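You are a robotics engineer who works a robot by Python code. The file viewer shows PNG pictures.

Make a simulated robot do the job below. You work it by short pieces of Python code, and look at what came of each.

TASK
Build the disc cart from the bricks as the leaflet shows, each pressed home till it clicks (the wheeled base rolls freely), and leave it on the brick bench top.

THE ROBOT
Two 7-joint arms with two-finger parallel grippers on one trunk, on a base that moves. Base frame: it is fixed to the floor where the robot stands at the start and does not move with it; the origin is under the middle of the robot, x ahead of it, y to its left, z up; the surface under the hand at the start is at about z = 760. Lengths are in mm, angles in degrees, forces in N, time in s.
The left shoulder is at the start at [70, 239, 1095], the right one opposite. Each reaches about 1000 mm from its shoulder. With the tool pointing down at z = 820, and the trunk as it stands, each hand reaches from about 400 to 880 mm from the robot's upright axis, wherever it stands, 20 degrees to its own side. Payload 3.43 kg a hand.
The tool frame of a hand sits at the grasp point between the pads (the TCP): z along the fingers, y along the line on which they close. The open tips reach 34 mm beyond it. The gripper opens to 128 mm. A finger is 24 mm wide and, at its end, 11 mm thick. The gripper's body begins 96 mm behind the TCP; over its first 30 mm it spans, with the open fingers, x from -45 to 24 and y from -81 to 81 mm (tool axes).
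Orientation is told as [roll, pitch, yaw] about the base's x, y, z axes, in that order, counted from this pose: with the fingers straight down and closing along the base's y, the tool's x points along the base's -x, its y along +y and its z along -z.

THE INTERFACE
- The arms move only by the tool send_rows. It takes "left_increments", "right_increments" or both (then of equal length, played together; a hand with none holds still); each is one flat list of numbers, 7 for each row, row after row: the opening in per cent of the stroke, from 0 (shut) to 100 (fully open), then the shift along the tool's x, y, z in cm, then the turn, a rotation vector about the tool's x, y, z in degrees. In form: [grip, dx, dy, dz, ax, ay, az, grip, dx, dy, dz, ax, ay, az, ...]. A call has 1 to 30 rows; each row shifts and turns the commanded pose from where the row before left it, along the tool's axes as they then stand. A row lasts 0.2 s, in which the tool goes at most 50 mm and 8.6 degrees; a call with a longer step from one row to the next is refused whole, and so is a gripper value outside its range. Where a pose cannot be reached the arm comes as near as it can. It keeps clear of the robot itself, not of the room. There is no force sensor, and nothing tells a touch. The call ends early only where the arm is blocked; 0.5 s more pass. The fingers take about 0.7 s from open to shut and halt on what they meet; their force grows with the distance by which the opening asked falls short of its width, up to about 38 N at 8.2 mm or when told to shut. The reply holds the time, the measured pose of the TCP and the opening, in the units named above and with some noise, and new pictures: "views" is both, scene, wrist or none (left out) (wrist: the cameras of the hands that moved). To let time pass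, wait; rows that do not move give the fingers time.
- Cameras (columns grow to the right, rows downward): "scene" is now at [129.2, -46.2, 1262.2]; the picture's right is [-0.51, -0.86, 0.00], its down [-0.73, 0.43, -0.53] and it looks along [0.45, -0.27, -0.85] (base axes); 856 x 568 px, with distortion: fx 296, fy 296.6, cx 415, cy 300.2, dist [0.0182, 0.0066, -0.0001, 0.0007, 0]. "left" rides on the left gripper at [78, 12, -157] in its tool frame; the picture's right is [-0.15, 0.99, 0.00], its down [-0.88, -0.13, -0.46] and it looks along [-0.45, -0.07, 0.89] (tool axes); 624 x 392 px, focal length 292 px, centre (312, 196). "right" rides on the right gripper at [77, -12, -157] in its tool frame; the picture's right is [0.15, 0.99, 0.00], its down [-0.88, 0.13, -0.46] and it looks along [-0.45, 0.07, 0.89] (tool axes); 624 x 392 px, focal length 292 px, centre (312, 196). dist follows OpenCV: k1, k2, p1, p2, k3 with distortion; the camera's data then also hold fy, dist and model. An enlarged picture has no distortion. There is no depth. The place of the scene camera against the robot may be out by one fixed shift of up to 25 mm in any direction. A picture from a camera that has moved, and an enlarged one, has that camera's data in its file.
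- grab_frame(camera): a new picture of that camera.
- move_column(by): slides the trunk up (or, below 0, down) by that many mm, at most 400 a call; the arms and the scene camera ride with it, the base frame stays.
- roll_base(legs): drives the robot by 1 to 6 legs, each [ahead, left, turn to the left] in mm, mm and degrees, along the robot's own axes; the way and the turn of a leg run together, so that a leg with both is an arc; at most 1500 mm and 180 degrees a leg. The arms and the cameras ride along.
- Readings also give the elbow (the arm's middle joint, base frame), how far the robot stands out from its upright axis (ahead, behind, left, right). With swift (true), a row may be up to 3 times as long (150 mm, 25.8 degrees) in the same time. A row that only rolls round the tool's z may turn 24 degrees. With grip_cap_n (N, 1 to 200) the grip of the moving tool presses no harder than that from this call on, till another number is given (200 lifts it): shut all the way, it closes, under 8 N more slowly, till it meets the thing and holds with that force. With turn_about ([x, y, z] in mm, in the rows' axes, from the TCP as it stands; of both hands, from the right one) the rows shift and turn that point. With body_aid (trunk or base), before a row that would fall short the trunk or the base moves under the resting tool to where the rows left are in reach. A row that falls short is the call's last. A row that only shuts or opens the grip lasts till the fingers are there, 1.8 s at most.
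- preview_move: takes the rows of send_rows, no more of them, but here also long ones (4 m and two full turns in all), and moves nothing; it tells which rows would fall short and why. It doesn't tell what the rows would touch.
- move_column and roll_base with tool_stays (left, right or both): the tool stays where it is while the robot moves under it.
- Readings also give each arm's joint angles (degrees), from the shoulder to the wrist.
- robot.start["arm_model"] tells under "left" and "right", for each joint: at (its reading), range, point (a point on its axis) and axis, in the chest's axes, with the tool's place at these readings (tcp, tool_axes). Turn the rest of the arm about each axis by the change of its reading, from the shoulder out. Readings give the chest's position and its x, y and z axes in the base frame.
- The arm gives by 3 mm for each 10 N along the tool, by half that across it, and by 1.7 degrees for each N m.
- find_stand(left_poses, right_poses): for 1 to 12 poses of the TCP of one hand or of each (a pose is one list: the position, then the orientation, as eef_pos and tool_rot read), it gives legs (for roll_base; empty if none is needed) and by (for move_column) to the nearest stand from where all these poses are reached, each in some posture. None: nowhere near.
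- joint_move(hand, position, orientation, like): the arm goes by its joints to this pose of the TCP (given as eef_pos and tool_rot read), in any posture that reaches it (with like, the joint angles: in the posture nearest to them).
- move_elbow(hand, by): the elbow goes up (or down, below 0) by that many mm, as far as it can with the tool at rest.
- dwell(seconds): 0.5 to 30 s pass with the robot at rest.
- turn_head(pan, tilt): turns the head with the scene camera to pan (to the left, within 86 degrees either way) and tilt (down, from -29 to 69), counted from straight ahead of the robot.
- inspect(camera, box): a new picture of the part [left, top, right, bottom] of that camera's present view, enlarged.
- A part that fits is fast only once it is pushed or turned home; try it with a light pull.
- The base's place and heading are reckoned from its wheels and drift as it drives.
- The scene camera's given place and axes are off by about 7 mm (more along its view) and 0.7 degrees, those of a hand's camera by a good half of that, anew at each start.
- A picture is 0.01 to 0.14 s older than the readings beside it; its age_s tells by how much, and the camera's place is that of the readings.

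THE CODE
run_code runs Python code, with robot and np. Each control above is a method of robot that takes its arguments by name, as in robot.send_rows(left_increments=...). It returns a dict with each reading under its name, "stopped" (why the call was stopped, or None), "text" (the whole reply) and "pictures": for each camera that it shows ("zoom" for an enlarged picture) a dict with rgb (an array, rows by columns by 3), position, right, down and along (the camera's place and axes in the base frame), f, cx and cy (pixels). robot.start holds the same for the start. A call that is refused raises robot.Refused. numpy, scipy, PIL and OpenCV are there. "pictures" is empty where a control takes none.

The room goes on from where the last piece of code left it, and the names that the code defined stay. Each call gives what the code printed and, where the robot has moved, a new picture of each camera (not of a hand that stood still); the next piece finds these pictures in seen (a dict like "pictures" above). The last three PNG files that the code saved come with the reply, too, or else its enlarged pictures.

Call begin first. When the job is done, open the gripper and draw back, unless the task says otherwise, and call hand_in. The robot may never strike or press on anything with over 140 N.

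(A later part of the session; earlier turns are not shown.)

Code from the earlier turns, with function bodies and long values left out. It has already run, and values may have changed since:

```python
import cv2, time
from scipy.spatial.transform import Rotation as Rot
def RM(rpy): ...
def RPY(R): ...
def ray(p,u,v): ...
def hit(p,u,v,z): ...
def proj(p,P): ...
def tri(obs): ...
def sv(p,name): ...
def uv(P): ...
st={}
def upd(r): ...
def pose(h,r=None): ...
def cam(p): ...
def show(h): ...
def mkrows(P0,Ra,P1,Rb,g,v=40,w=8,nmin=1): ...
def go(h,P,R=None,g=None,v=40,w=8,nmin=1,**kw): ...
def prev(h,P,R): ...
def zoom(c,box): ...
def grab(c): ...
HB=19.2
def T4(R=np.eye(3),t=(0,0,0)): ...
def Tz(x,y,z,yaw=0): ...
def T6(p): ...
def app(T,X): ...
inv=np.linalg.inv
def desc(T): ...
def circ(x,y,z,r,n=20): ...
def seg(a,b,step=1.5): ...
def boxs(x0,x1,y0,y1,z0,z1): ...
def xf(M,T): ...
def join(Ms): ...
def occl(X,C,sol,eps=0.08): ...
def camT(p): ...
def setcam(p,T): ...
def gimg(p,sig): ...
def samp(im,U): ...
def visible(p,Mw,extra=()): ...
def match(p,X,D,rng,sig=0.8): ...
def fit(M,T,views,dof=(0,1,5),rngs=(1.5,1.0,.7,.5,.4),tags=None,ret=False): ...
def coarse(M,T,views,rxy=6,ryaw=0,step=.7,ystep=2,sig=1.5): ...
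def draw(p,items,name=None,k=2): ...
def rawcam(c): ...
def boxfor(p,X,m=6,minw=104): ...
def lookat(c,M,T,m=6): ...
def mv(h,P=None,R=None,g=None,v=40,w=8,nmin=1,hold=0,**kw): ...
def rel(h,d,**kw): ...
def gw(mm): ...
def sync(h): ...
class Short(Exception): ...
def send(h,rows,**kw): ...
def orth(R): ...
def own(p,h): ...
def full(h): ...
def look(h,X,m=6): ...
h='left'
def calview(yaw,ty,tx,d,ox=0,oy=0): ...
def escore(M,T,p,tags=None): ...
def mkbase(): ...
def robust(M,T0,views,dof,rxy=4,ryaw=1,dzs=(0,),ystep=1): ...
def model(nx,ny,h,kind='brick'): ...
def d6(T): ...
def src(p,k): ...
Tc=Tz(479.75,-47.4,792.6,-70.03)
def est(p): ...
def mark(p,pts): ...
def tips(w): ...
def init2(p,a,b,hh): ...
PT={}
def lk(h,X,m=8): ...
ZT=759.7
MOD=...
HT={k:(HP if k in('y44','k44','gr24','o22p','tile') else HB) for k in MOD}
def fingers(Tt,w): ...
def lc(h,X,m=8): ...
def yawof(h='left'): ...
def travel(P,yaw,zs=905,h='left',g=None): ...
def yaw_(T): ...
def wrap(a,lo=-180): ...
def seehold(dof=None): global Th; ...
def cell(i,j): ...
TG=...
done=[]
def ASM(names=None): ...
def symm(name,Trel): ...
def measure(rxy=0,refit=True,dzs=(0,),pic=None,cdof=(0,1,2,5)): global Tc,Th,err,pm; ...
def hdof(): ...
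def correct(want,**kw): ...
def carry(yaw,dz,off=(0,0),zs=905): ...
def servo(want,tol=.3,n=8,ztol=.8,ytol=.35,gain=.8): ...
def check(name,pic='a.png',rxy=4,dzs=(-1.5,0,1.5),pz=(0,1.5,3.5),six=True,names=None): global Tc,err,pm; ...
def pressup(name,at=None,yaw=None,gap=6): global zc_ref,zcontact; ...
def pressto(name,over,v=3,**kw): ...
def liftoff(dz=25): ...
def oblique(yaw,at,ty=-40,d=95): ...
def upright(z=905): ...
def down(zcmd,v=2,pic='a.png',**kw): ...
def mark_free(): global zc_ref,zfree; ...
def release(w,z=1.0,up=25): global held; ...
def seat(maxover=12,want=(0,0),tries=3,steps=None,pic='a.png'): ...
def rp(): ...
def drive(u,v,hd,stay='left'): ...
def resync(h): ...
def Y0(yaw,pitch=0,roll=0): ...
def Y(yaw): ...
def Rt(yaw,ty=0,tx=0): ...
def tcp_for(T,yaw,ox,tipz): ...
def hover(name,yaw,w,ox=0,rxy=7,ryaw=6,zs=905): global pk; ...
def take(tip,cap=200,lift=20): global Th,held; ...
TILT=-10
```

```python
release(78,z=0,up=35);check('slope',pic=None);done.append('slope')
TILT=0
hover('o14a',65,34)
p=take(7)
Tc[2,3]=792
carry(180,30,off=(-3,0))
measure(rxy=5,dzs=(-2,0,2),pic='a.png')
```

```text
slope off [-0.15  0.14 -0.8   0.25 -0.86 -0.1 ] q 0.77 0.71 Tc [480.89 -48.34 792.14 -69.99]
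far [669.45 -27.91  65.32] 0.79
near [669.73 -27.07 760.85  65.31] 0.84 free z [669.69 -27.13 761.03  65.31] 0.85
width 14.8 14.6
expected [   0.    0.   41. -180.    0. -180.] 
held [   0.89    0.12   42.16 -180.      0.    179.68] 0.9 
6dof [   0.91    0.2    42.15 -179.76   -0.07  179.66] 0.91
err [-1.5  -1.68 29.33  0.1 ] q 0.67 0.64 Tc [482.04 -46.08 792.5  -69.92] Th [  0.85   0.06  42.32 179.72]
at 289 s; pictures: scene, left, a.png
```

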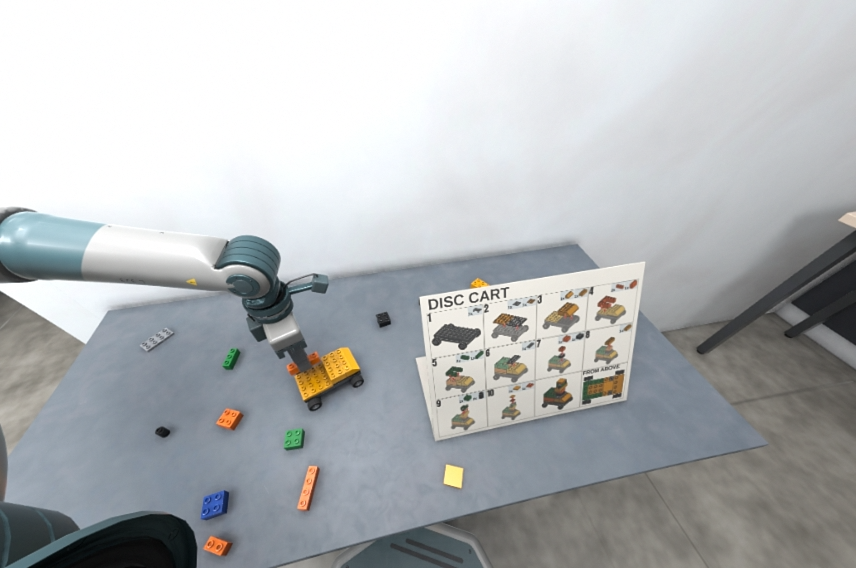

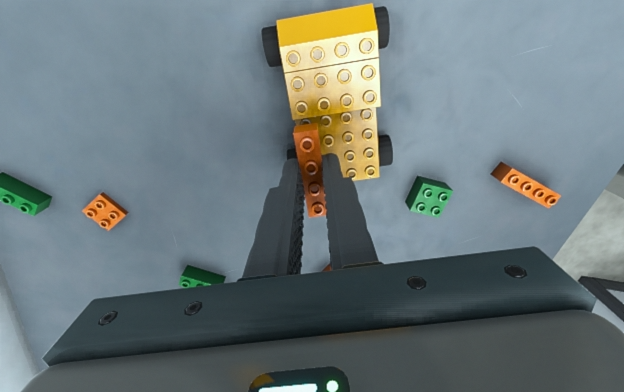

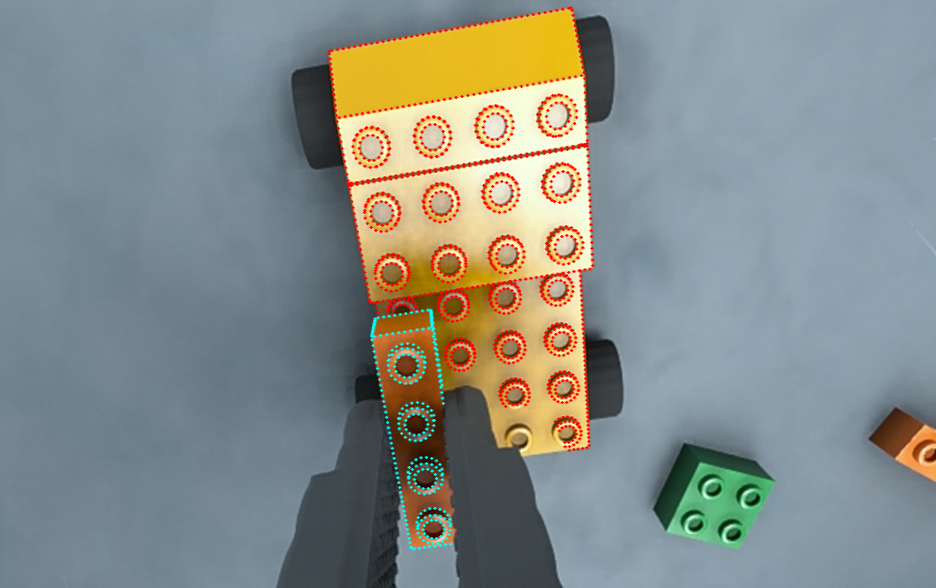

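```python
correct([-2.5,0,22]);measure()
correct([-2,0,10]);measure()
correct([-1,0,6.5]);measure()
print(seat(want=(-.15,0),steps=(-2,-5,-8)))
```

```text
err [-1.78  0.32 22.37  0.12] q 0.71 0.66 Tc [481.47 -45.46 792.02 -69.9 ] Th [  0.78   0.08  42.42 179.68]
err [-2.33  0.27 10.26  0.1 ] q 0.72 0.64 Tc [481.36 -45.85 791.76 -69.91] Th [  0.79   0.05  42.42 179.71]
err [-0.54  0.45  6.22  0.11] q 0.74 0.63 Tc [480.77 -45.58 792.09 -69.94] Th [  0.81   0.04  42.38 179.73]
err [-1.07  0.39  5.58  0.04] q 0.75 0.65 Tc [480.74 -46.49 792.22 -69.91] Th [  0.79   0.09  42.39 179.78]
err [-0.98  0.08  5.    0.02] q 0.74 0.65 Tc [480.95 -47.12 792.88 -69.93] Th [  0.82   0.1   42.34 179.81]
err [-0.85 -0.38  5.36  0.01] q 0.76 0.64 Tc [481.51 -47.49 793.02 -69.93] Th [  0.83   0.09  42.31 179.82]
err [-0.14  0.15  5.41  0.06] q 0.75 0.63 Tc [481.28 -47.4  793.06 -69.92] Th [  0.81   0.06  42.41 179.77]
cmd 3.4 err [ 0.43 -0.09  4.36  0.05] q 0.73 0.67 Tc [481.27 -46.84 792.28 -69.94] Th [  0.86   0.1   42.23 179.79]
cmd 1.2 err [-0.02 -0.07  3.06 -0.03] q 0.74 0.64 Tc [481.41 -47.27 791.23 -69.95] Th [  0.79   0.09  42.38 179.88]
cmd -2.0 err [ 0.02 -0.07  2.55  0.04] q 0.74 0.68 Tc [481.43 -47.3  788.62 -70.06] Th [  0.83   0.09  42.3  179.82]
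cmd -5.0 err [-0.11 -0.01 -0.36 -0.03] q 0.75 0.67 Tc [481.39 -47.35 788.31 -70.02] Th [  0.73   0.04  42.53 179.85]
cmd -8.0 err [-0.09 -0.   -0.32 -0.01] q 0.76 0.69 Tc [481.45 -47.38 785.27 -70.04] Th [  0.72   0.05  42.53 179.85]
True
at 297 s; pictures: scene, left, a.png
```

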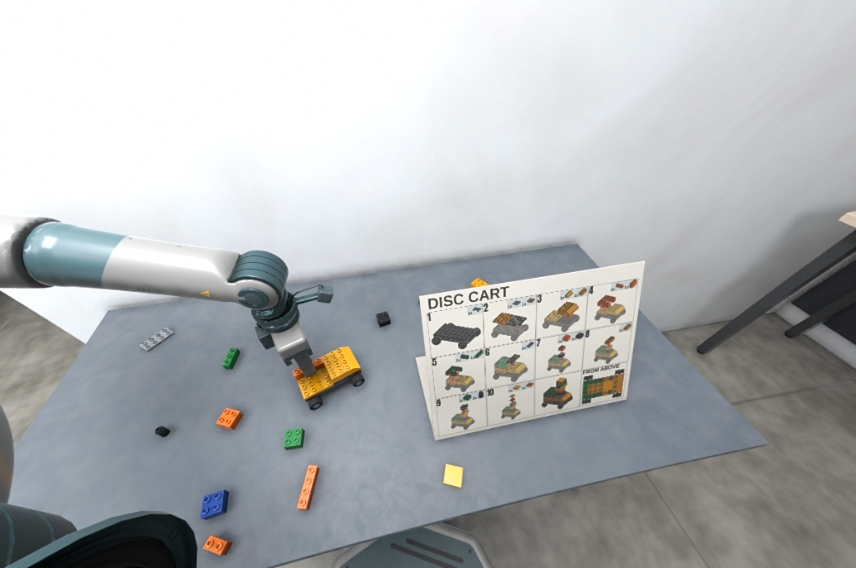

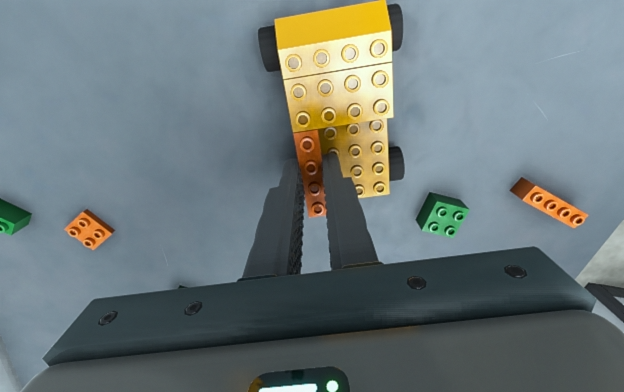

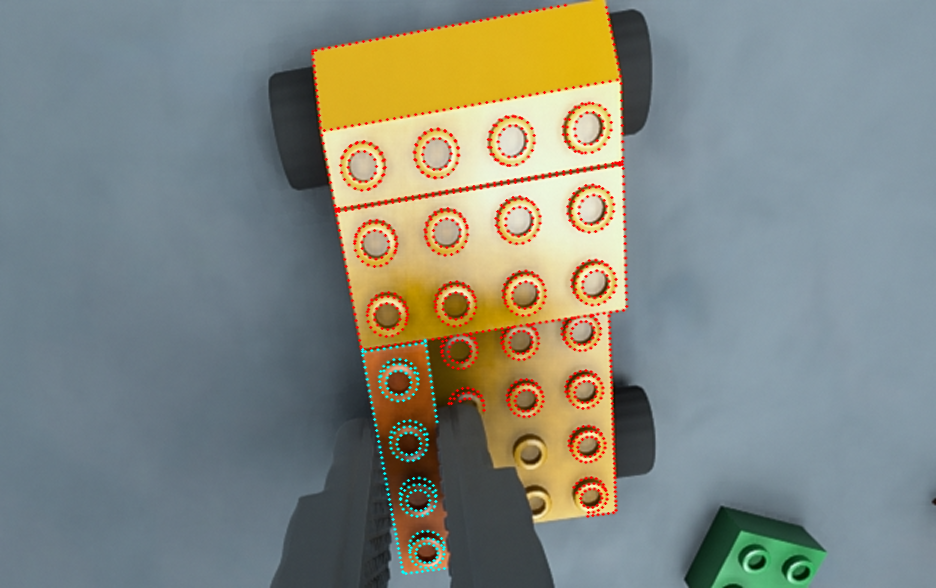

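```python
release(25,z=0,up=35);check('o14a',pic=None,six=False);done.append('o14a')
travel([440,60,960],60,zs=960)
drive(-140,50,0)
upd(robot.turn_head(pan=0,tilt=52))
travel([330,100,960],20,zs=960,g=100);show(h)
f3=lc(h,np.array([[600,-700,760],[900,200,760],[200,0,760.]]));sv(f3,'a.png')
```

```text
o14a off [-0.18 -0.04 -0.76  0.    0.    0.11] q 0.70 0.71 Tc [482.64 -48.22 791.74 -70.27]
['left hand out of reach, approached as far as the arm can: row 5 (row 5: joint 4 at its end (1 is at the shoulder); short by 13.0 mm and 7.0 degrees)', "left joints allow a turn about the tool's z of: [160.0, -180.0]"]
Traceback (most recent call last):
  File "code51", line 3, in <module>
    travel([440,60,960],60,zs=960)
    ~~~~~~^^^^^^^^^^^^^^^^^^^^^^^^
  File "code30", line 23, in travel
    for i in range(1,n+1): mv(h,P0+(np.array([P[0],P[1],zs])-P0)*i/n,Y(y0+(yaw-y0)*i/n),g=g)
                           ~~^^^^^^^^^^^^^^^^^^^^^^^^^^^^^^^^^^^^^^^^^^^^^^^^^^^^^^^^^^^^^^^
  File "code19", line 8, in mv
    r=send(h,rows,**kw);CMD[h]=T4(R,P);return r
  File "code20", line 7, in send
    print([l for l in r['text'].split('\n') if ':' not in l[:30] or 'short' in l or 'block' in l]); sync(h); raise Short(h)
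                                                                                                             ^^^^^^^^^^^^^^
Short: left
at 305 s; pictures: scene, left, 444_zoom.png
```

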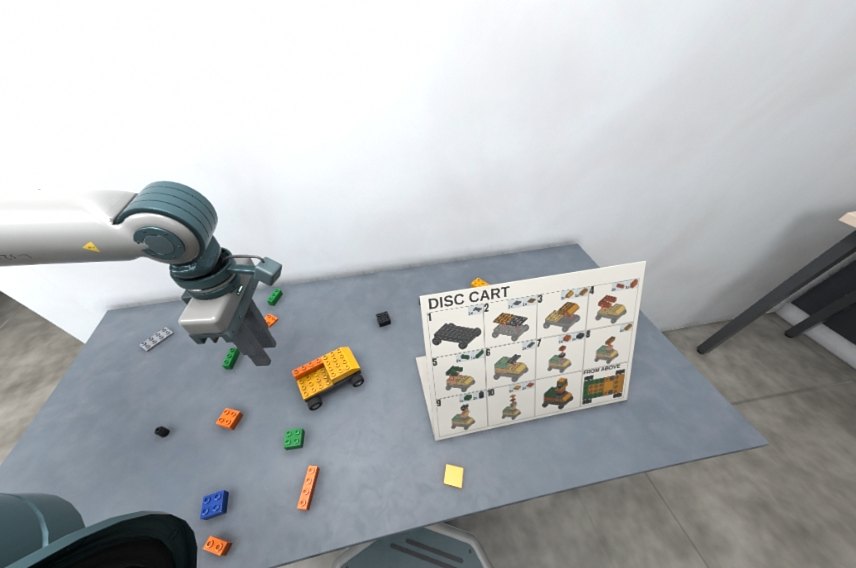

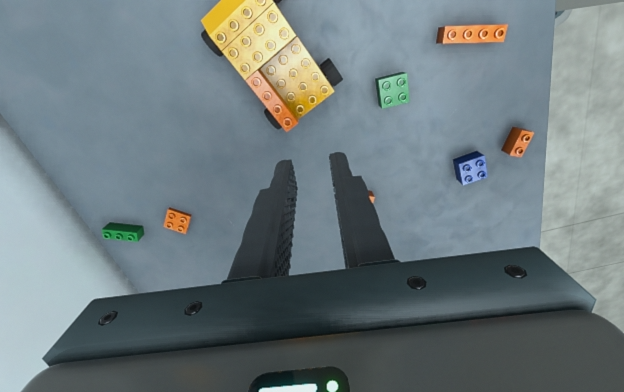

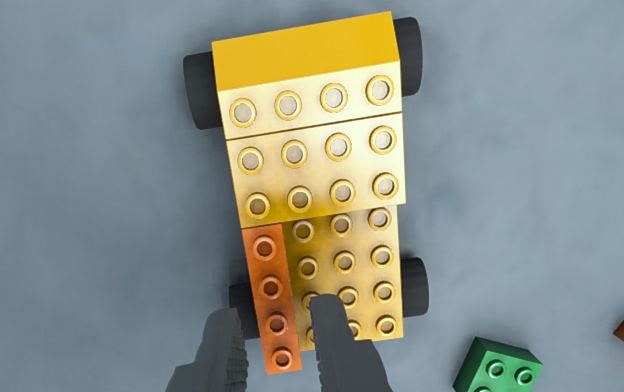

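```python
mv(h,[540,20,960],Y(60))
drive(*rp()[:2],0); drive(-140,50,0)
upd(robot.turn_head(pan=0,tilt=52))
travel([330,100,960],20,zs=960,g=100);show(h)
f3=lc(h,np.array([[600,-700,760],[900,200,760],[200,0,760.]]));sv(f3,'a.png')
```

```text
['robot x, y, heading: [-66.6, -119.3, -20.0]', 'stands out: [629.0, 299.0, 535.0, 689.0]'] [ -21.78 -134.88    0.  ]
['robot x, y, heading: [-107.7, 100.9, -20.0]', 'stands out: [747.0, 299.0, 328.0, 690.0]'] [-135.71   57.98    0.  ]
left P [327.26  98.47 957.5 ] rpy [-0.2 -0.3 20. ] w 128.0 q [93.4, 23.2, -97.8, 121.2, -91.1, 82.7, -62.2] elb [ 333.79  436.06 1238.3 ]
at 322 s; pictures: scene, right, left, a.png
```

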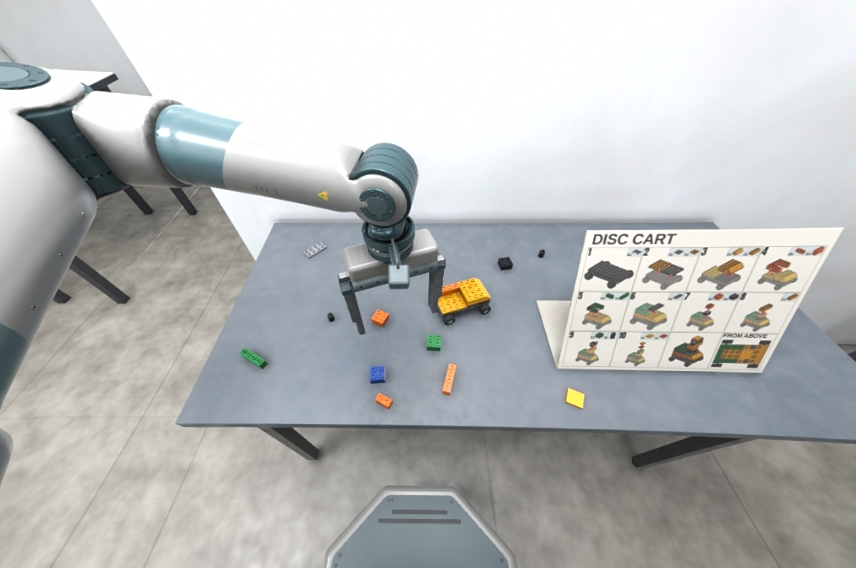

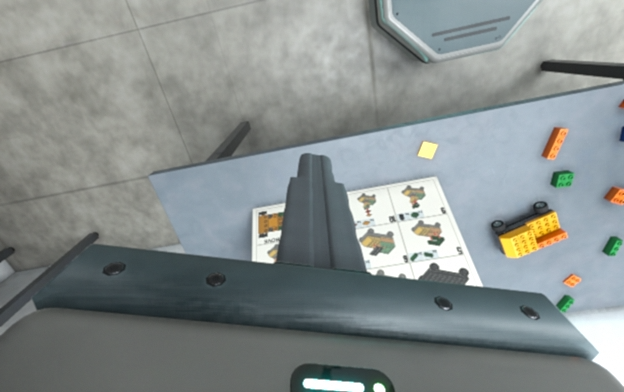

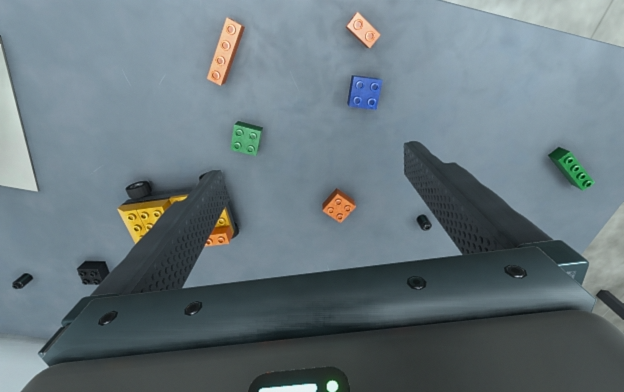

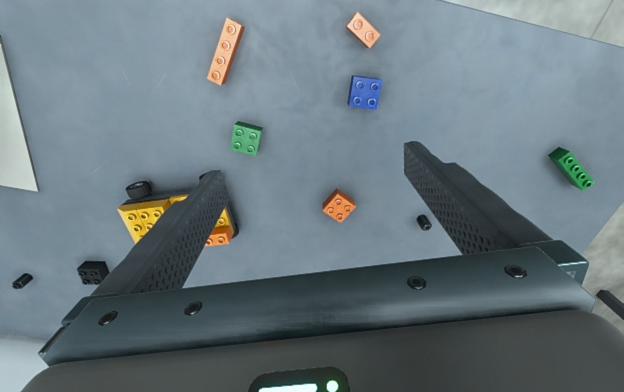

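```python
PT['o12']=init2(f3,(359,24),(370,36),HB+4)
PT['o14b']=init2(f3,(230,29),(216,75),HB+4)
PT['g22']=init2(f3,(238,140),(252,143),HB+4)
PT['o22']=init2(f3,(335,204),(344,213),HB+4)
PT['g14']=init2(f3,(568,160),(588,183),HB+4)
PT['r2']=Tz(*hit(f3,427,226,ZT+23)[:2],ZT,0)
for k in('o12','o14b','g22','o22','g14','r2'): print(k,desc(PT[k])[[0,1,5]])
print('blue',hit(f3,366,94,ZT+21))
hover('o12',wrap(yaw_(PT['o12']),-20)if wrap(yaw_(PT['o12']),-20)<160 else wrap(yaw_(PT['o12']),-20)-180,32)
p=take(7)
Tc[2,3]=792
carry(90,32,off=(0,-3));show(h)
measure(rxy=12,dzs=(-2,0,2),pic='a.png')
```

```text
o12 [228.01 132.3   60.1 ]
o14b [276.88  -5.94 -14.2 ]
g22 [366.97  25.59  88.75]
o22 [433.81 157.57  53.76]
g14 [323.22 436.25  62.23]
r2 [436.92 282.17   0.  ]
blue [286.94 151.46 780.7 ]
far [227.63 131.15  62.87] 0.98
near [227.36 130.91 760.57  62.93] 0.98 free z [227.31 130.83 760.84  62.89] 0.99
width 14.9 14.6
expected [  0.   0.  41. 180.   0. 180.] 
held [  1.51   0.13  40.87 180.     0.   179.55] 0.88 
6dof [   1.47    0.14   41.14 -179.89   -0.18  179.52] 0.92
left P [462.69   4.42 871.6 ] rpy [-0.2  0.1 19.5] w 14.6 q [85.4, 7.6, -99.5, 84.9, -93.8, 79.2, -82.6] elb [ 356.74  323.31 1171.7 ]
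err [ 2.46 -1.39 32.56 -0.92] q 0.87 0.76 Tc [480.47 -46.58 791.16 -70.07] Th [   1.51    0.07   41.15 -179.51]
at 337 s; pictures: scene, left, a.png
```

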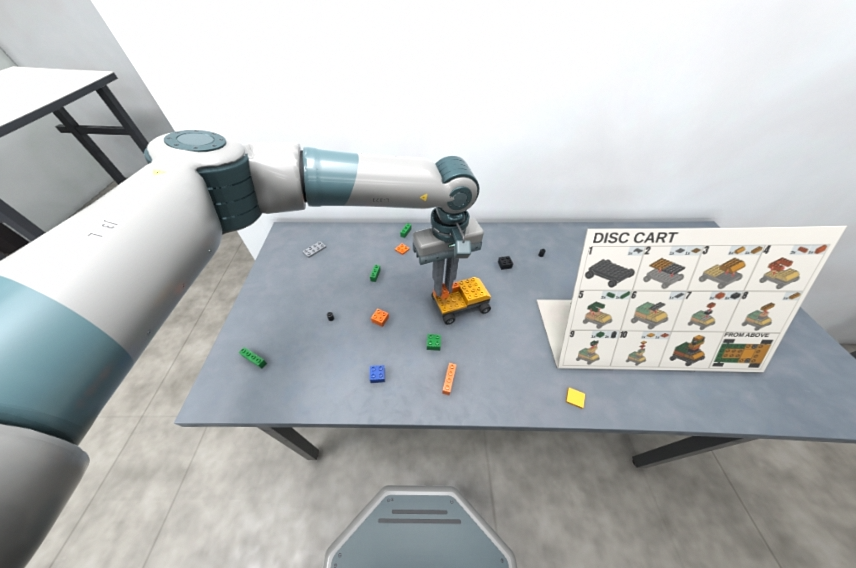

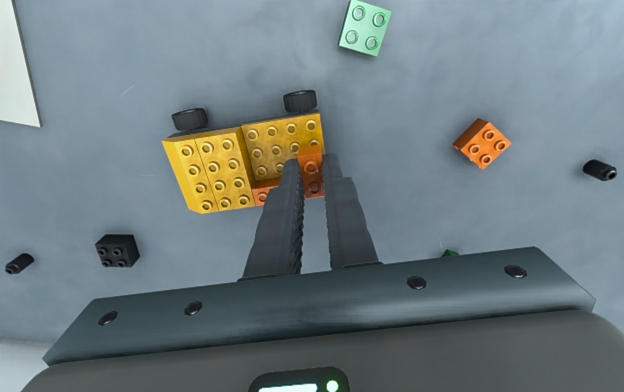

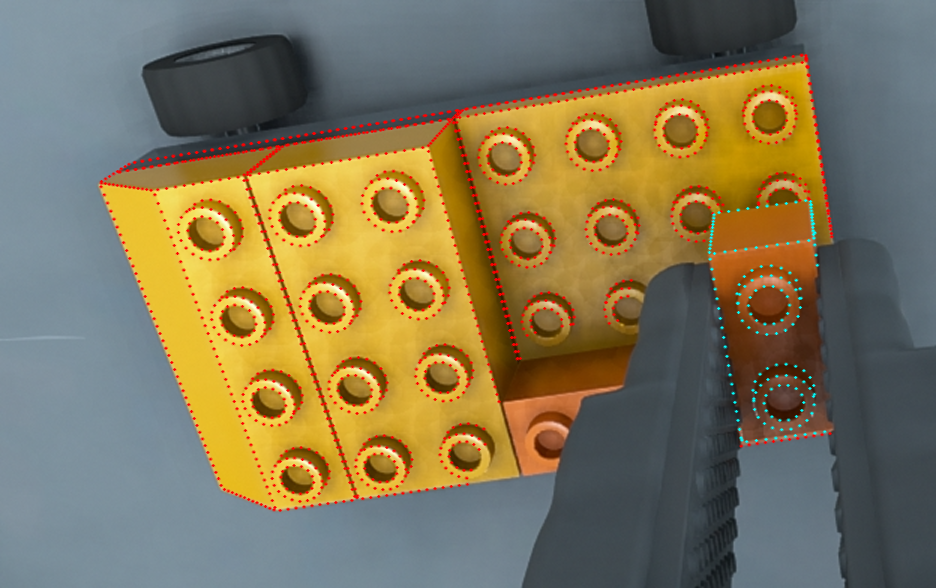

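```python
SMALL=('o12','k22','o22','g22','o22p','tile')
def hdof(): return (0,1) if held[0]=='r' else (0,1,2) if held in SMALL else (0,1,2,5)
def snap():
    global Th
    Rn=Y0(0).T@Y(0);Rl=Rn@Th[:3,:3];a=yaw_(T4(Rl));Th[:3,:3]=Rn.T@Rot.from_euler('z',round(a/90)*90-.1-a,degrees=True).as_matrix()@Rl
snap();print(desc(Th));measure()
correct([0,-2.5,22]);measure()
correct([0,-2,10]);measure()
correct([0,-1,6.5]);measure()
ok=servo([0,-.15,5.6],tol=.35,ztol=.9);mark_free()
for zc in(3.4,2,.5,-1,-2.5):
    down(zc,cdof=range(6))
    if abs(desc(Tc)[4])>1.5 or max(abs(err[:2]))>.9: break
```

```text
[  1.51   0.07  41.15 180.     0.   179.9 ]
err [ 2.35 -1.74 33.52 -0.33] q 0.91 0.83 Tc [480.48 -46.57 791.18 -70.07] Th [  1.85   0.19  40.18 179.9 ]
err [-0.46 -2.21 20.26  0.14] q 0.88 0.89 Tc [480.45 -47.14 792.57 -70.04] Th [  1.74   0.12  40.53 179.9 ]
err [ 0.09 -2.23 10.01  0.13] q 0.88 0.82 Tc [480.95 -46.92 791.84 -70.03] Th [  1.44   0.07  41.24 179.9 ]
err [-0.57 -1.3   6.39  0.13] q 0.88 0.86 Tc [481.17 -47.38 792.5  -70.03] Th [  1.69   0.14  40.69 179.9 ]
err [ 0.11 -1.14  5.13 -0.31] q 0.86 0.79 Tc [481.86 -46.79 792.96 -70.09] Th [  1.61   0.08  40.86 179.9 ]
err [-0.46 -0.43  6.55  0.09] q 0.88 0.85 Tc [481.96 -47.14 792.26 -69.99] Th [  1.75   0.14  40.51 179.9 ]
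err [-0.56 -0.09  6.45  0.21] q 0.88 0.86 Tc [481.95 -47.66 791.46 -70.11] Th [  1.7    0.13  40.66 179.9 ]
err [-0.03 -0.07  5.32  0.22] q 0.88 0.79 Tc [482.04 -47.6  791.47 -70.12] Th [  1.51   0.07  41.09 179.9 ]
cmd 3.4 err [ 0.01 -0.29  4.5   0.27] q 0.89 0.79 Tc [482.22 -47.55 790.57   0.03  -0.27 -70.17] Th [  1.5    0.06  41.16 179.9 ]
cmd 2.0 err [-0.04 -0.15  3.66  0.21] q 0.89 0.82 Tc [482.13 -47.63 789.82   0.06  -0.17 -70.11] Th [  1.47   0.05  41.25 179.9 ]
cmd 0.5 err [-0.09 -0.34  3.57  0.21] q 0.89 0.82 Tc [482.46 -47.86 789.09   0.05  -0.43 -70.11] Th [  1.64   0.1   40.83 179.9 ]
cmd -1.0 err [-0.01  0.09 -0.02  0.23] q 0.88 0.79 Tc [482.47 -47.84 790.1   -0.03  -0.44 -70.13] Th [  1.17   0.01  41.91 179.9 ]
cmd -2.5 err [-0.01  0.05 -0.01  0.22] q 0.88 0.80 Tc [482.47 -47.85 788.69  -0.06  -0.43 -70.12] Th [  1.21   0.    41.8  179.9 ]
at 343 s; pictures: scene, left, a.png
```

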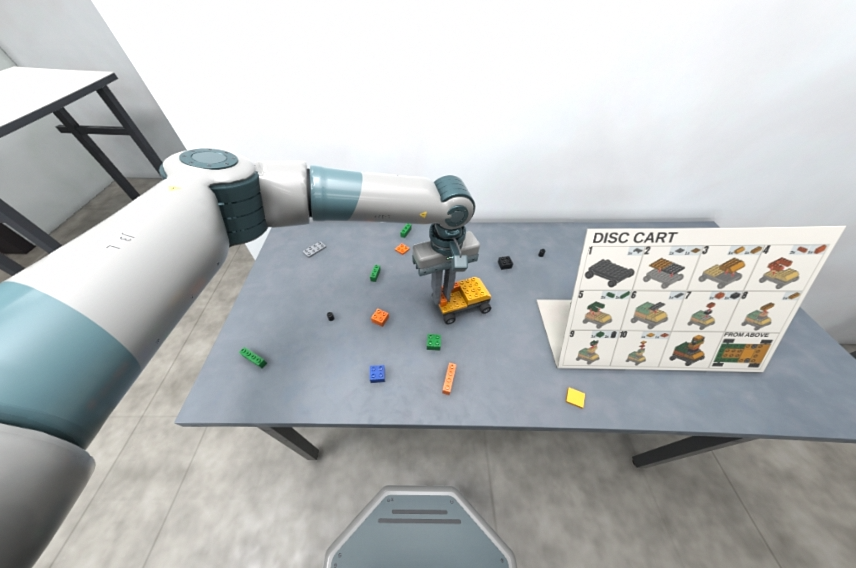

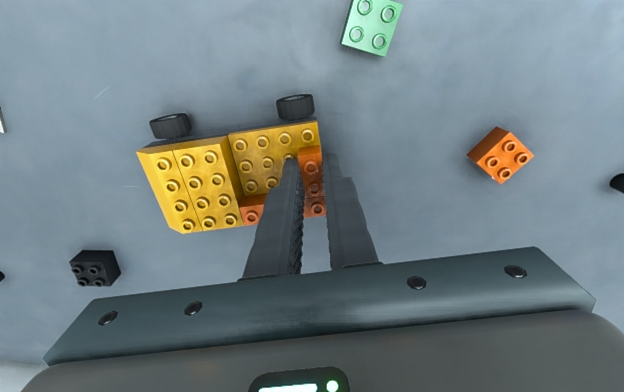

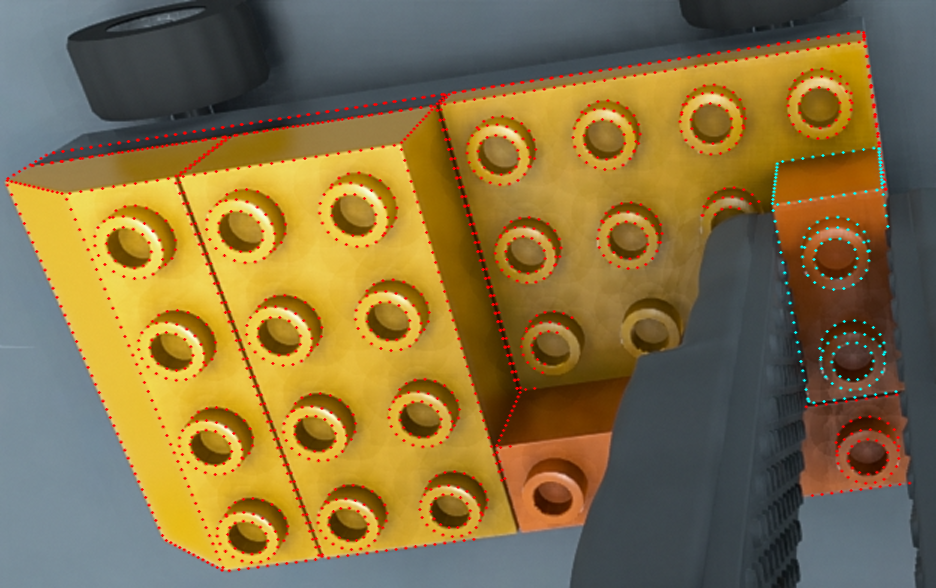

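```python
down(-4.5,cdof=range(6))
release(25,z=0.5,up=35);check('o12',pic=None,six=False);done.append('o12')
def hdof(): return (0,1) if held[0]=='r' or held in SMALL else (0,1,2,5)
hover('o14b',166,32)
p=take(7)
carry(180,30,off=(-3,-3));show(h)
measure(rxy=5,dzs=(-2,0,2),pic='a.png')
```

```text
cmd -4.5 err [-0.02  0.06 -0.02  0.23] q 0.88 0.81 Tc [482.49 -47.93 786.8   -0.07  -0.53 -70.13] Th [  1.21   0.02  41.8  179.9 ]
o12 off [-0.1  -0.26  0.84  0.    0.    1.09] q 0.86 0.74 Tc [483.17 -47.56 792.02 -70.18]
far [277.96  -8.53 -15.6 ] 0.95
near [276.84  -7.72 759.8  -15.63] 0.86 free z [276.86  -7.73 759.86 -15.63] 0.85
width 14.9 14.3
expected [  0.   0.  41. 180.   0.  -0.] 
held [  1.     0.08  40.82 180.     0.    -0.26] 0.87 
6dof [  0.81   0.15  41.04 179.67  -0.3   -0.33] 0.9
left P [444.15 -20.95 868.4 ] rpy [ -0.1   0.  109.8] w 14.3 q [83.2, 5.3, -97.3, 85.7, -96.5, 81.6, 11.0] elb [ 356.67  305.94 1160.1 ]
err [-5.28 -2.87 31.11 -0.01] q 0.64 0.69 Tc [483.94 -49.86 791.25 -70.13] Th [ 1.16  0.11 40.51 -0.05]
at 365 s; pictures: scene, left, a.png
```

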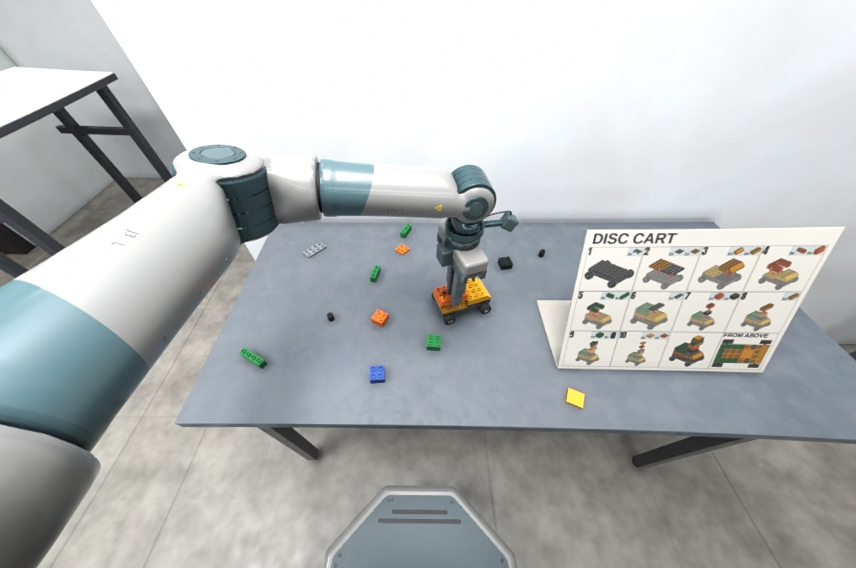

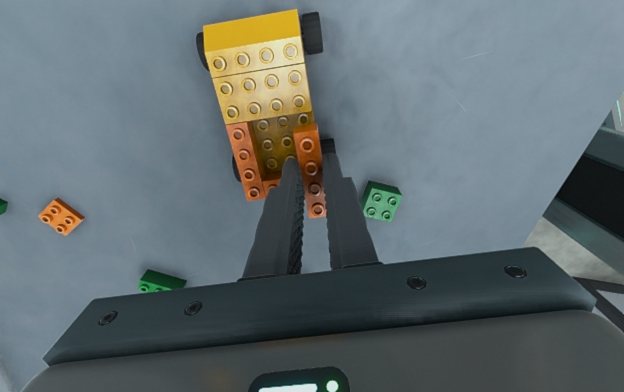

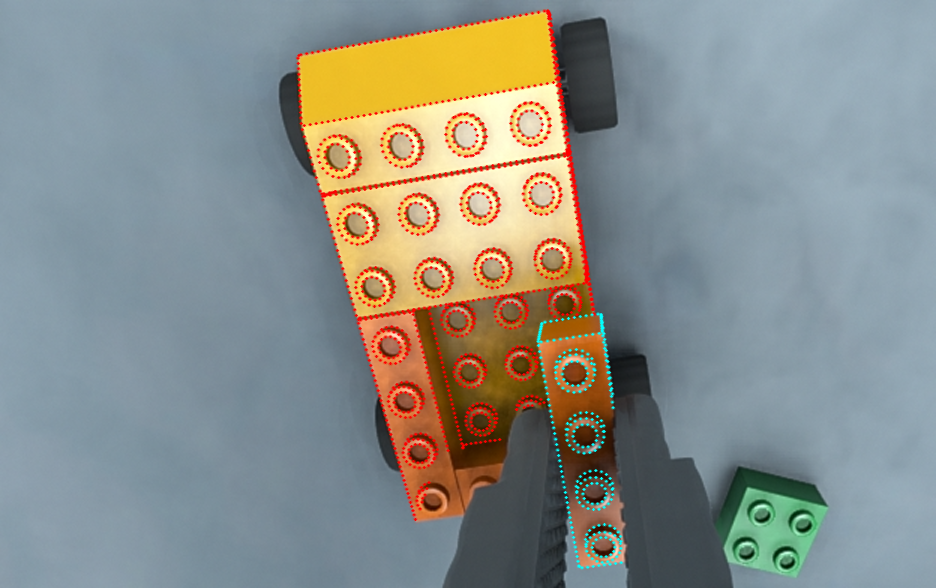

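```python
def stages(off,zs=(22,15,9),tol=.6):
    for zz in zs: servo([*off,zz],tol=tol,ztol=1.5,n=4)
stages((-1.2,-1.6))
print(seat(want=(-.15,-.15),steps=(-2,-5,-8)))
```

```text
err [-0.07 -1.88 22.03  0.13] q 0.66 0.70 Tc [483.73 -48.63 791.2  -70.11] Th [ 1.13  0.11 40.52 -0.22]
err [-0.95 -1.56 21.52  0.17] q 0.67 0.73 Tc [483.72 -48.6  791.44 -70.13] Th [ 1.05  0.07 40.77 -0.23]
err [-0.35 -0.78 15.88  0.17] q 0.66 0.74 Tc [482.63 -48.15 790.83 -70.15] Th [ 1.17  0.11 40.49 -0.21]
err [-0.64 -0.89 14.66  0.1 ] q 0.69 0.71 Tc [481.86 -47.91 791.16 -70.16] Th [ 1.07  0.13 40.68 -0.13]
err [-0.95 -1.79 14.64  0.12] q 0.67 0.70 Tc [482.29 -47.8  791.71 -70.13] Th [ 1.2   0.1  40.42 -0.19]
err [-2.21 -1.51  8.59  0.14] q 0.68 0.70 Tc [482.41 -48.81 792.27 -70.16] Th [ 1.25  0.16 40.29 -0.17]
err [-2.27 -1.43  8.16  0.14] q 0.68 0.72 Tc [482.67 -49.58 792.82 -70.17] Th [ 1.2   0.1  40.5  -0.18]
err [-1.88 -1.69  8.54  0.09] q 0.68 0.68 Tc [482.86 -49.82 792.79 -70.14] Th [ 1.04  0.06 40.82 -0.14]
err [-1.44 -1.12  9.78  0.19] q 0.66 0.68 Tc [482.37 -50.15 792.05 -70.17] Th [ 1.06  0.12 40.69 -0.22]
err [ 0.12 -1.5   5.91  0.22] q 0.69 0.70 Tc [483.6  -49.47 791.76 -70.18] Th [ 1.1   0.08 40.67 -0.24]
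err [ 0.35 -0.06  4.78  0.18] q 0.70 0.66 Tc [483.11 -49.12 792.62 -70.1 ] Th [ 1.09  0.11 40.68 -0.28]
err [0.3  0.1  5.54 0.2 ] q 0.69 0.67 Tc [482.85 -48.84 792.48 -70.13] Th [ 1.08  0.08 40.72 -0.27]
err [ 0.18 -0.06  6.11  0.25] q 0.68 0.69 Tc [482.71 -48.65 791.96 -70.13] Th [ 1.09  0.1  40.72 -0.32]
cmd 3.4 err [ 0.4  -0.07  4.6   0.22] q 0.69 0.65 Tc [482.59 -48.55 790.92 -70.09] Th [ 1.13  0.14 40.56 -0.32]
cmd 1.2 err [ 0.41 -0.12  4.29  0.22] q 0.69 0.65 Tc [482.64 -48.6  789.02 -70.1 ] Th [ 1.13  0.15 40.57 -0.32]
not started, lifting
cmd 6.0 err [ 0.39 -0.36  4.85  0.27] q 0.65 0.68 Tc [482.79 -48.42 793.11 -70.28] Th [ 1.06  0.1  40.72 -0.29]
err [ 0.34 -0.42  5.05  0.22] q 0.61 0.69 Tc [482.74 -48.09 793.48 -70.56] Th [ 1.07  0.11 40.75 -0.26]
err [ 0.33 -0.34  4.99  0.32] q 0.53 0.71 Tc [482.59 -47.81 793.95 -70.77] Th [ 1.06  0.1  40.77 -0.25]
err [ 0.4  -1.07  7.07 -0.03] q 0.47 0.73 Tc [483.38 -47.31 792.38 -70.75] Th [ 1.07  0.08 40.76 -0.21]
err [ 0.37 -0.75  5.95  0.09] q 0.52 0.70 Tc [483.42 -46.99 792.26 -70.94] Th [ 1.05  0.1  40.82 -0.25]
err [ 0.43 -0.32  5.09  0.24] q 0.55 0.70 Tc [483.24 -46.66 793.01 -71.09] Th [ 1.1   0.13 40.65 -0.25]
err [ 0.41 -0.61  5.83  0.12] q 0.56 0.70 Tc [483.6  -45.95 792.67 -70.99] Th [ 1.09  0.12 40.65 -0.23]
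err [ 0.4  -0.69  6.08  0.05] q 0.55 0.70 Tc [483.73 -45.66 792.2  -71.48] Th [ 1.09  0.07 40.68 -0.17]
err [ 0.39 -0.32  5.12  0.27] q 0.56 0.73 Tc [483.61 -45.31 792.69 -71.7 ] Th [ 1.07  0.08 40.76 -0.28]
cmd 3.4 err [ 0.38 -0.03  4.54  0.03] q 0.73 0.67 Tc [483.23 -45.4  791.72 -71.61] Th [ 1.13  0.15 40.59 -0.11]
cmd 1.2 err [ 0.36 -0.04  4.37  0.06] q 0.72 0.69 Tc [483.35 -45.44 789.65 -71.61] Th [ 1.11  0.14 40.64 -0.14]
not started, lifting
cmd 6.0 err [ 0.37 -0.39  5.24  0.15] q 0.66 0.70 Tc [483.55 -45.28 793.53 -71.66] Th [ 1.08  0.08 40.67 -0.19]
err [ 0.42 -0.71  6.13  0.16] q 0.52 0.73 Tc [483.93 -44.73 792.89 -71.63] Th [ 1.08  0.08 40.71 -0.23]
err [ 0.44 -0.29  5.18  0.29] q 0.55 0.72 Tc [483.74 -44.37 793.48 -71.75] Th [ 1.1   0.1  40.65 -0.24]
err [ 0.43 -0.37  5.34  0.28] q 0.61 0.69 Tc [483.96 -43.74 793.65 -71.73] Th [ 1.11  0.13 40.64 -0.25]
err [-0.22  0.25  7.24 -0.11] q 0.71 0.69 Tc [483.66 -44.14 791.85 -71.87] Th [ 1.07  0.08 40.76 -0.12]
err [-0.38  0.42  5.4   0.28] q 0.70 0.68 Tc [483.08 -44.75 792.45 -72.29] Th [ 1.09  0.09 40.69 -0.19]
err [-0.29 -0.43  5.61  0.39] q 0.68 0.71 Tc [483.5  -44.8  792.45 -72.28] Th [ 1.1   0.11 40.64 -0.2 ]
err [-0.01 -0.64  5.44 -0.15] q 0.68 0.71 Tc [483.91 -44.43 792.56 -72.34] Th [ 1.08  0.07 40.68 -0.21]
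err [ 0.66 -0.04  6.19 -0.25] q 0.67 0.70 Tc [483.49 -43.76 792.01 -72.3 ] Th [ 1.12  0.08 40.61 -0.14]
cmd 3.4 err [ 0.42 -0.08  4.58 -0.25] q 0.71 0.70 Tc [483.68 -44.1  790.89 -72.23] Th [ 1.16  0.09 40.55 -0.12]
cmd 1.2 err [ 0.35 -0.09  4.08 -0.07] q 0.68 0.71 Tc [483.73 -44.12 789.02 -72.3 ] Th [ 1.1   0.09 40.73 -0.23]
not started, lifting
cmd 6.0 err [ 0.39 -0.32  4.65  0.18] q 0.68 0.68 Tc [483.78 -44.03 793.25 -72.46] Th [ 1.06  0.09 40.72 -0.32]
False
at 390 s; pictures: scene, left, a.png
```

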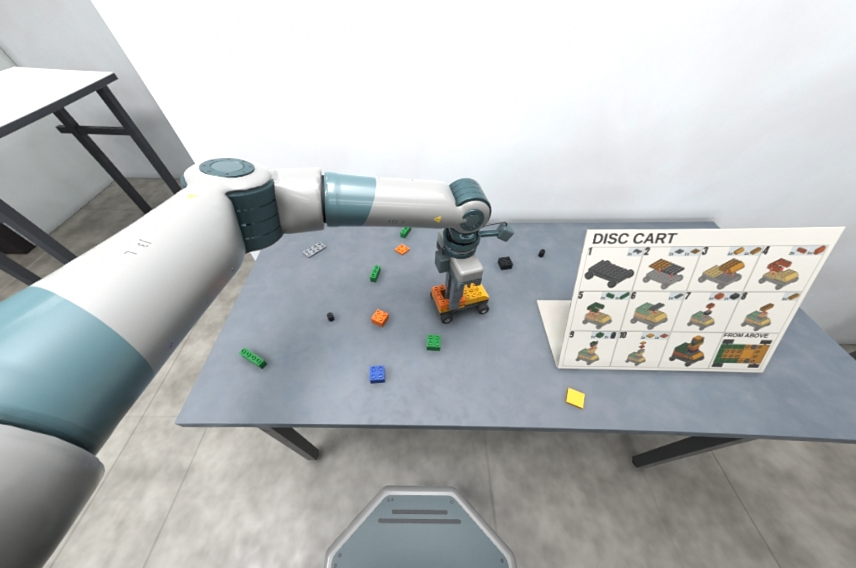

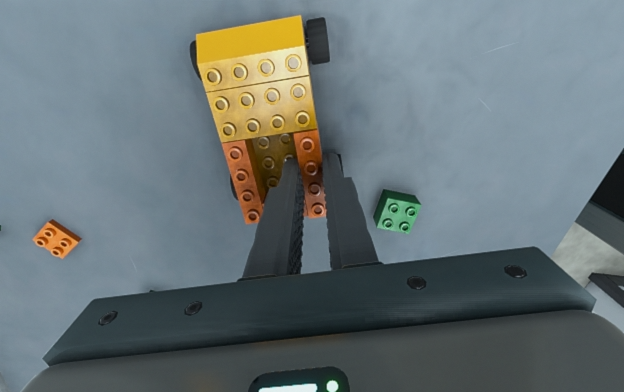

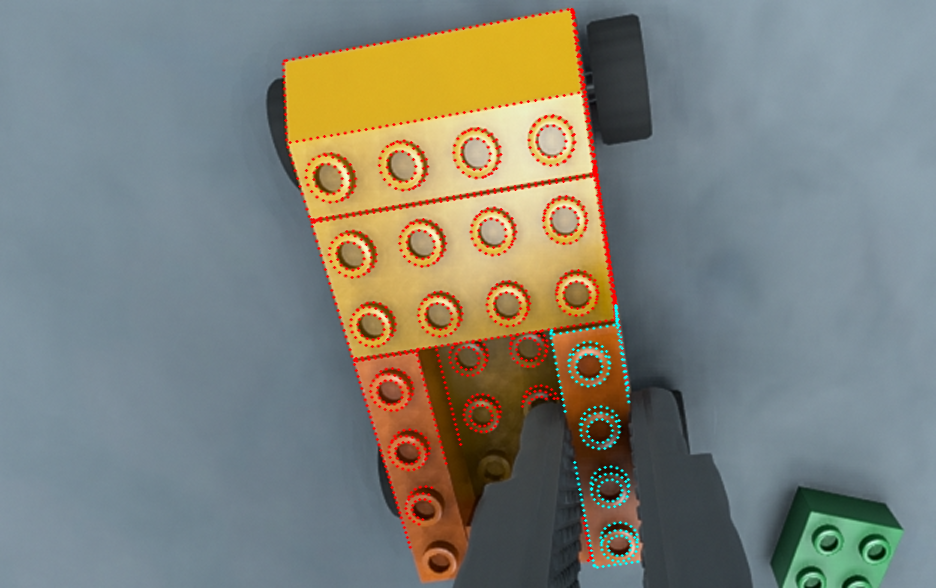

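```python
for zc in(3.4,1.2,-2,-5,-8):
    down(zc)
    if max(abs(err[:2]))>.9: break
```

```text
cmd 3.4 err [ 0.38 -0.07  4.35  0.06] q 0.71 0.67 Tc [483.23 -44.38 791.05 -72.77] Th [ 1.11  0.15 40.63 -0.18]
cmd 1.2 err [ 0.32 -0.03  3.97  0.04] q 0.70 0.66 Tc [483.21 -44.4  789.1  -72.72] Th [ 1.07  0.09 40.76 -0.12]
cmd -2.0 err [ 0.33 -0.01  3.68  0.06] q 0.69 0.66 Tc [483.37 -44.41 786.22 -72.71] Th [ 1.08  0.08 40.73 -0.16]
cmd -5.0 err [ 0.16 -0.1   1.01  0.09] q 0.67 0.68 Tc [483.32 -44.49 785.63 -72.83] Th [ 0.95  0.09 40.99 -0.16]
cmd -8.0 err [ 0.18 -0.07  0.72  0.11] q 0.71 0.69 Tc [483.36 -44.55 782.9  -72.71] Th [ 0.95  0.11 41.01 -0.2 ]
at 394 s; pictures: scene, left, a.png
```

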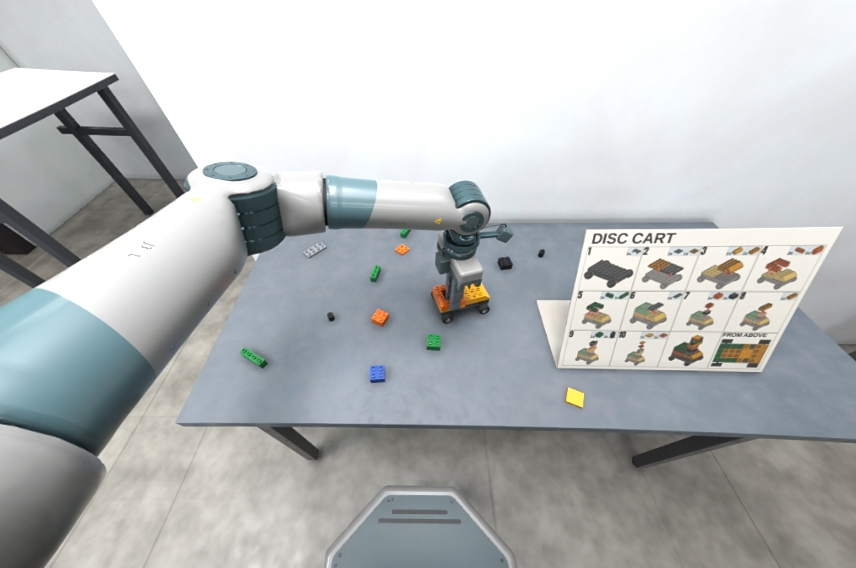

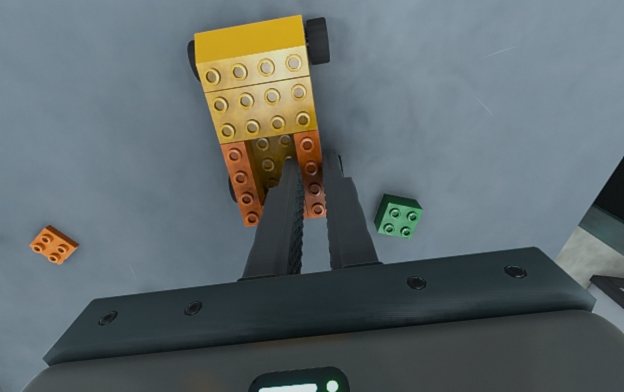

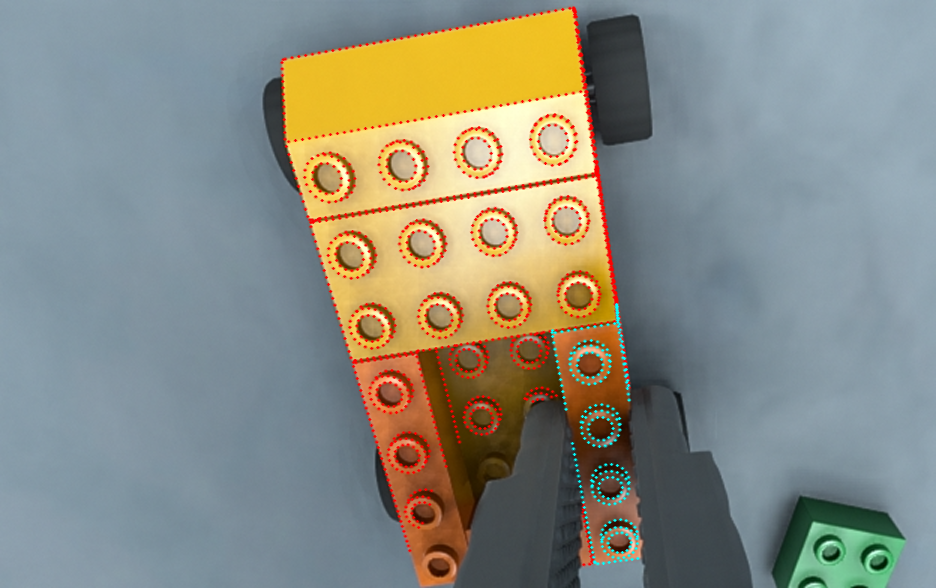

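```python
release(25,z=0,up=40);done.append('o14b')
def survey(names,pic='a.png',rxy=4):
    global Tc,pm
    h='left';A=ASM();p=lc(h,app(Tc,A['X']),3+rxy);fo=p['occ']
    Tc,q=robust(A,Tc,[p],(0,1,2,5),rxy=rxy,ryaw=1,dzs=(-1.5,0,1.5));Tc6,q=fit(A,Tc,[p],dof=range(6),rngs=(.5,.35));print('cart',desc(Tc6),round(q,2))
    for n in names:
        p['occ']=fo+xf(ASM([m for m in done if m!=n]),Tc6)['sol']
        try:
            M=MOD[n];T0=Tc6@TG[n];best=max((escore(M,T0@Tz(0,0,dz),p),dz) for dz in np.arange(-1,4.1,.25))
            T,q=fit(M,T0@Tz(0,0,best[1]),[p],dof=(2,),rngs=(.5,.35));print('  ',n,'dz %.2f q %.2f'%((inv(T0)@T)[2,3],q))
        except Exception as e: print('  ',n,'not seen')
    p['occ']=fo;pm=p
    if pic: sv(cv2.resize(p['rgb'][::-1,::-1],None,fx=1.5,fy=1.5,interpolation=cv2.INTER_CUBIC),pic)
oblique(55,[-10,0,15],ty=-38,d=105);show(h)
survey(done)
```

```text
left P [417.87 -14.24 888.6 ] rpy [  0.  -37.9 -17.8] w 127.9 q [99.8, 3.7, -124.2, 117.9, -139.1, 66.9, -63.6] elb [ 357.98  298.54 1270.9 ]
cart [483.24 -44.26 791.65   0.02  -0.18 -72.9 ] 0.72
   y44 dz 0.11 q 0.86
   k44 dz 0.12 q 0.53
   y24a dz -0.02 q 0.70
   slope dz -0.02 q 0.77
   o14a dz -0.05 q 0.69
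   o12 dz -0.08 q 0.73
   o14b dz 0.09 q 0.72
at 403 s; pictures: scene, left, a.png
```

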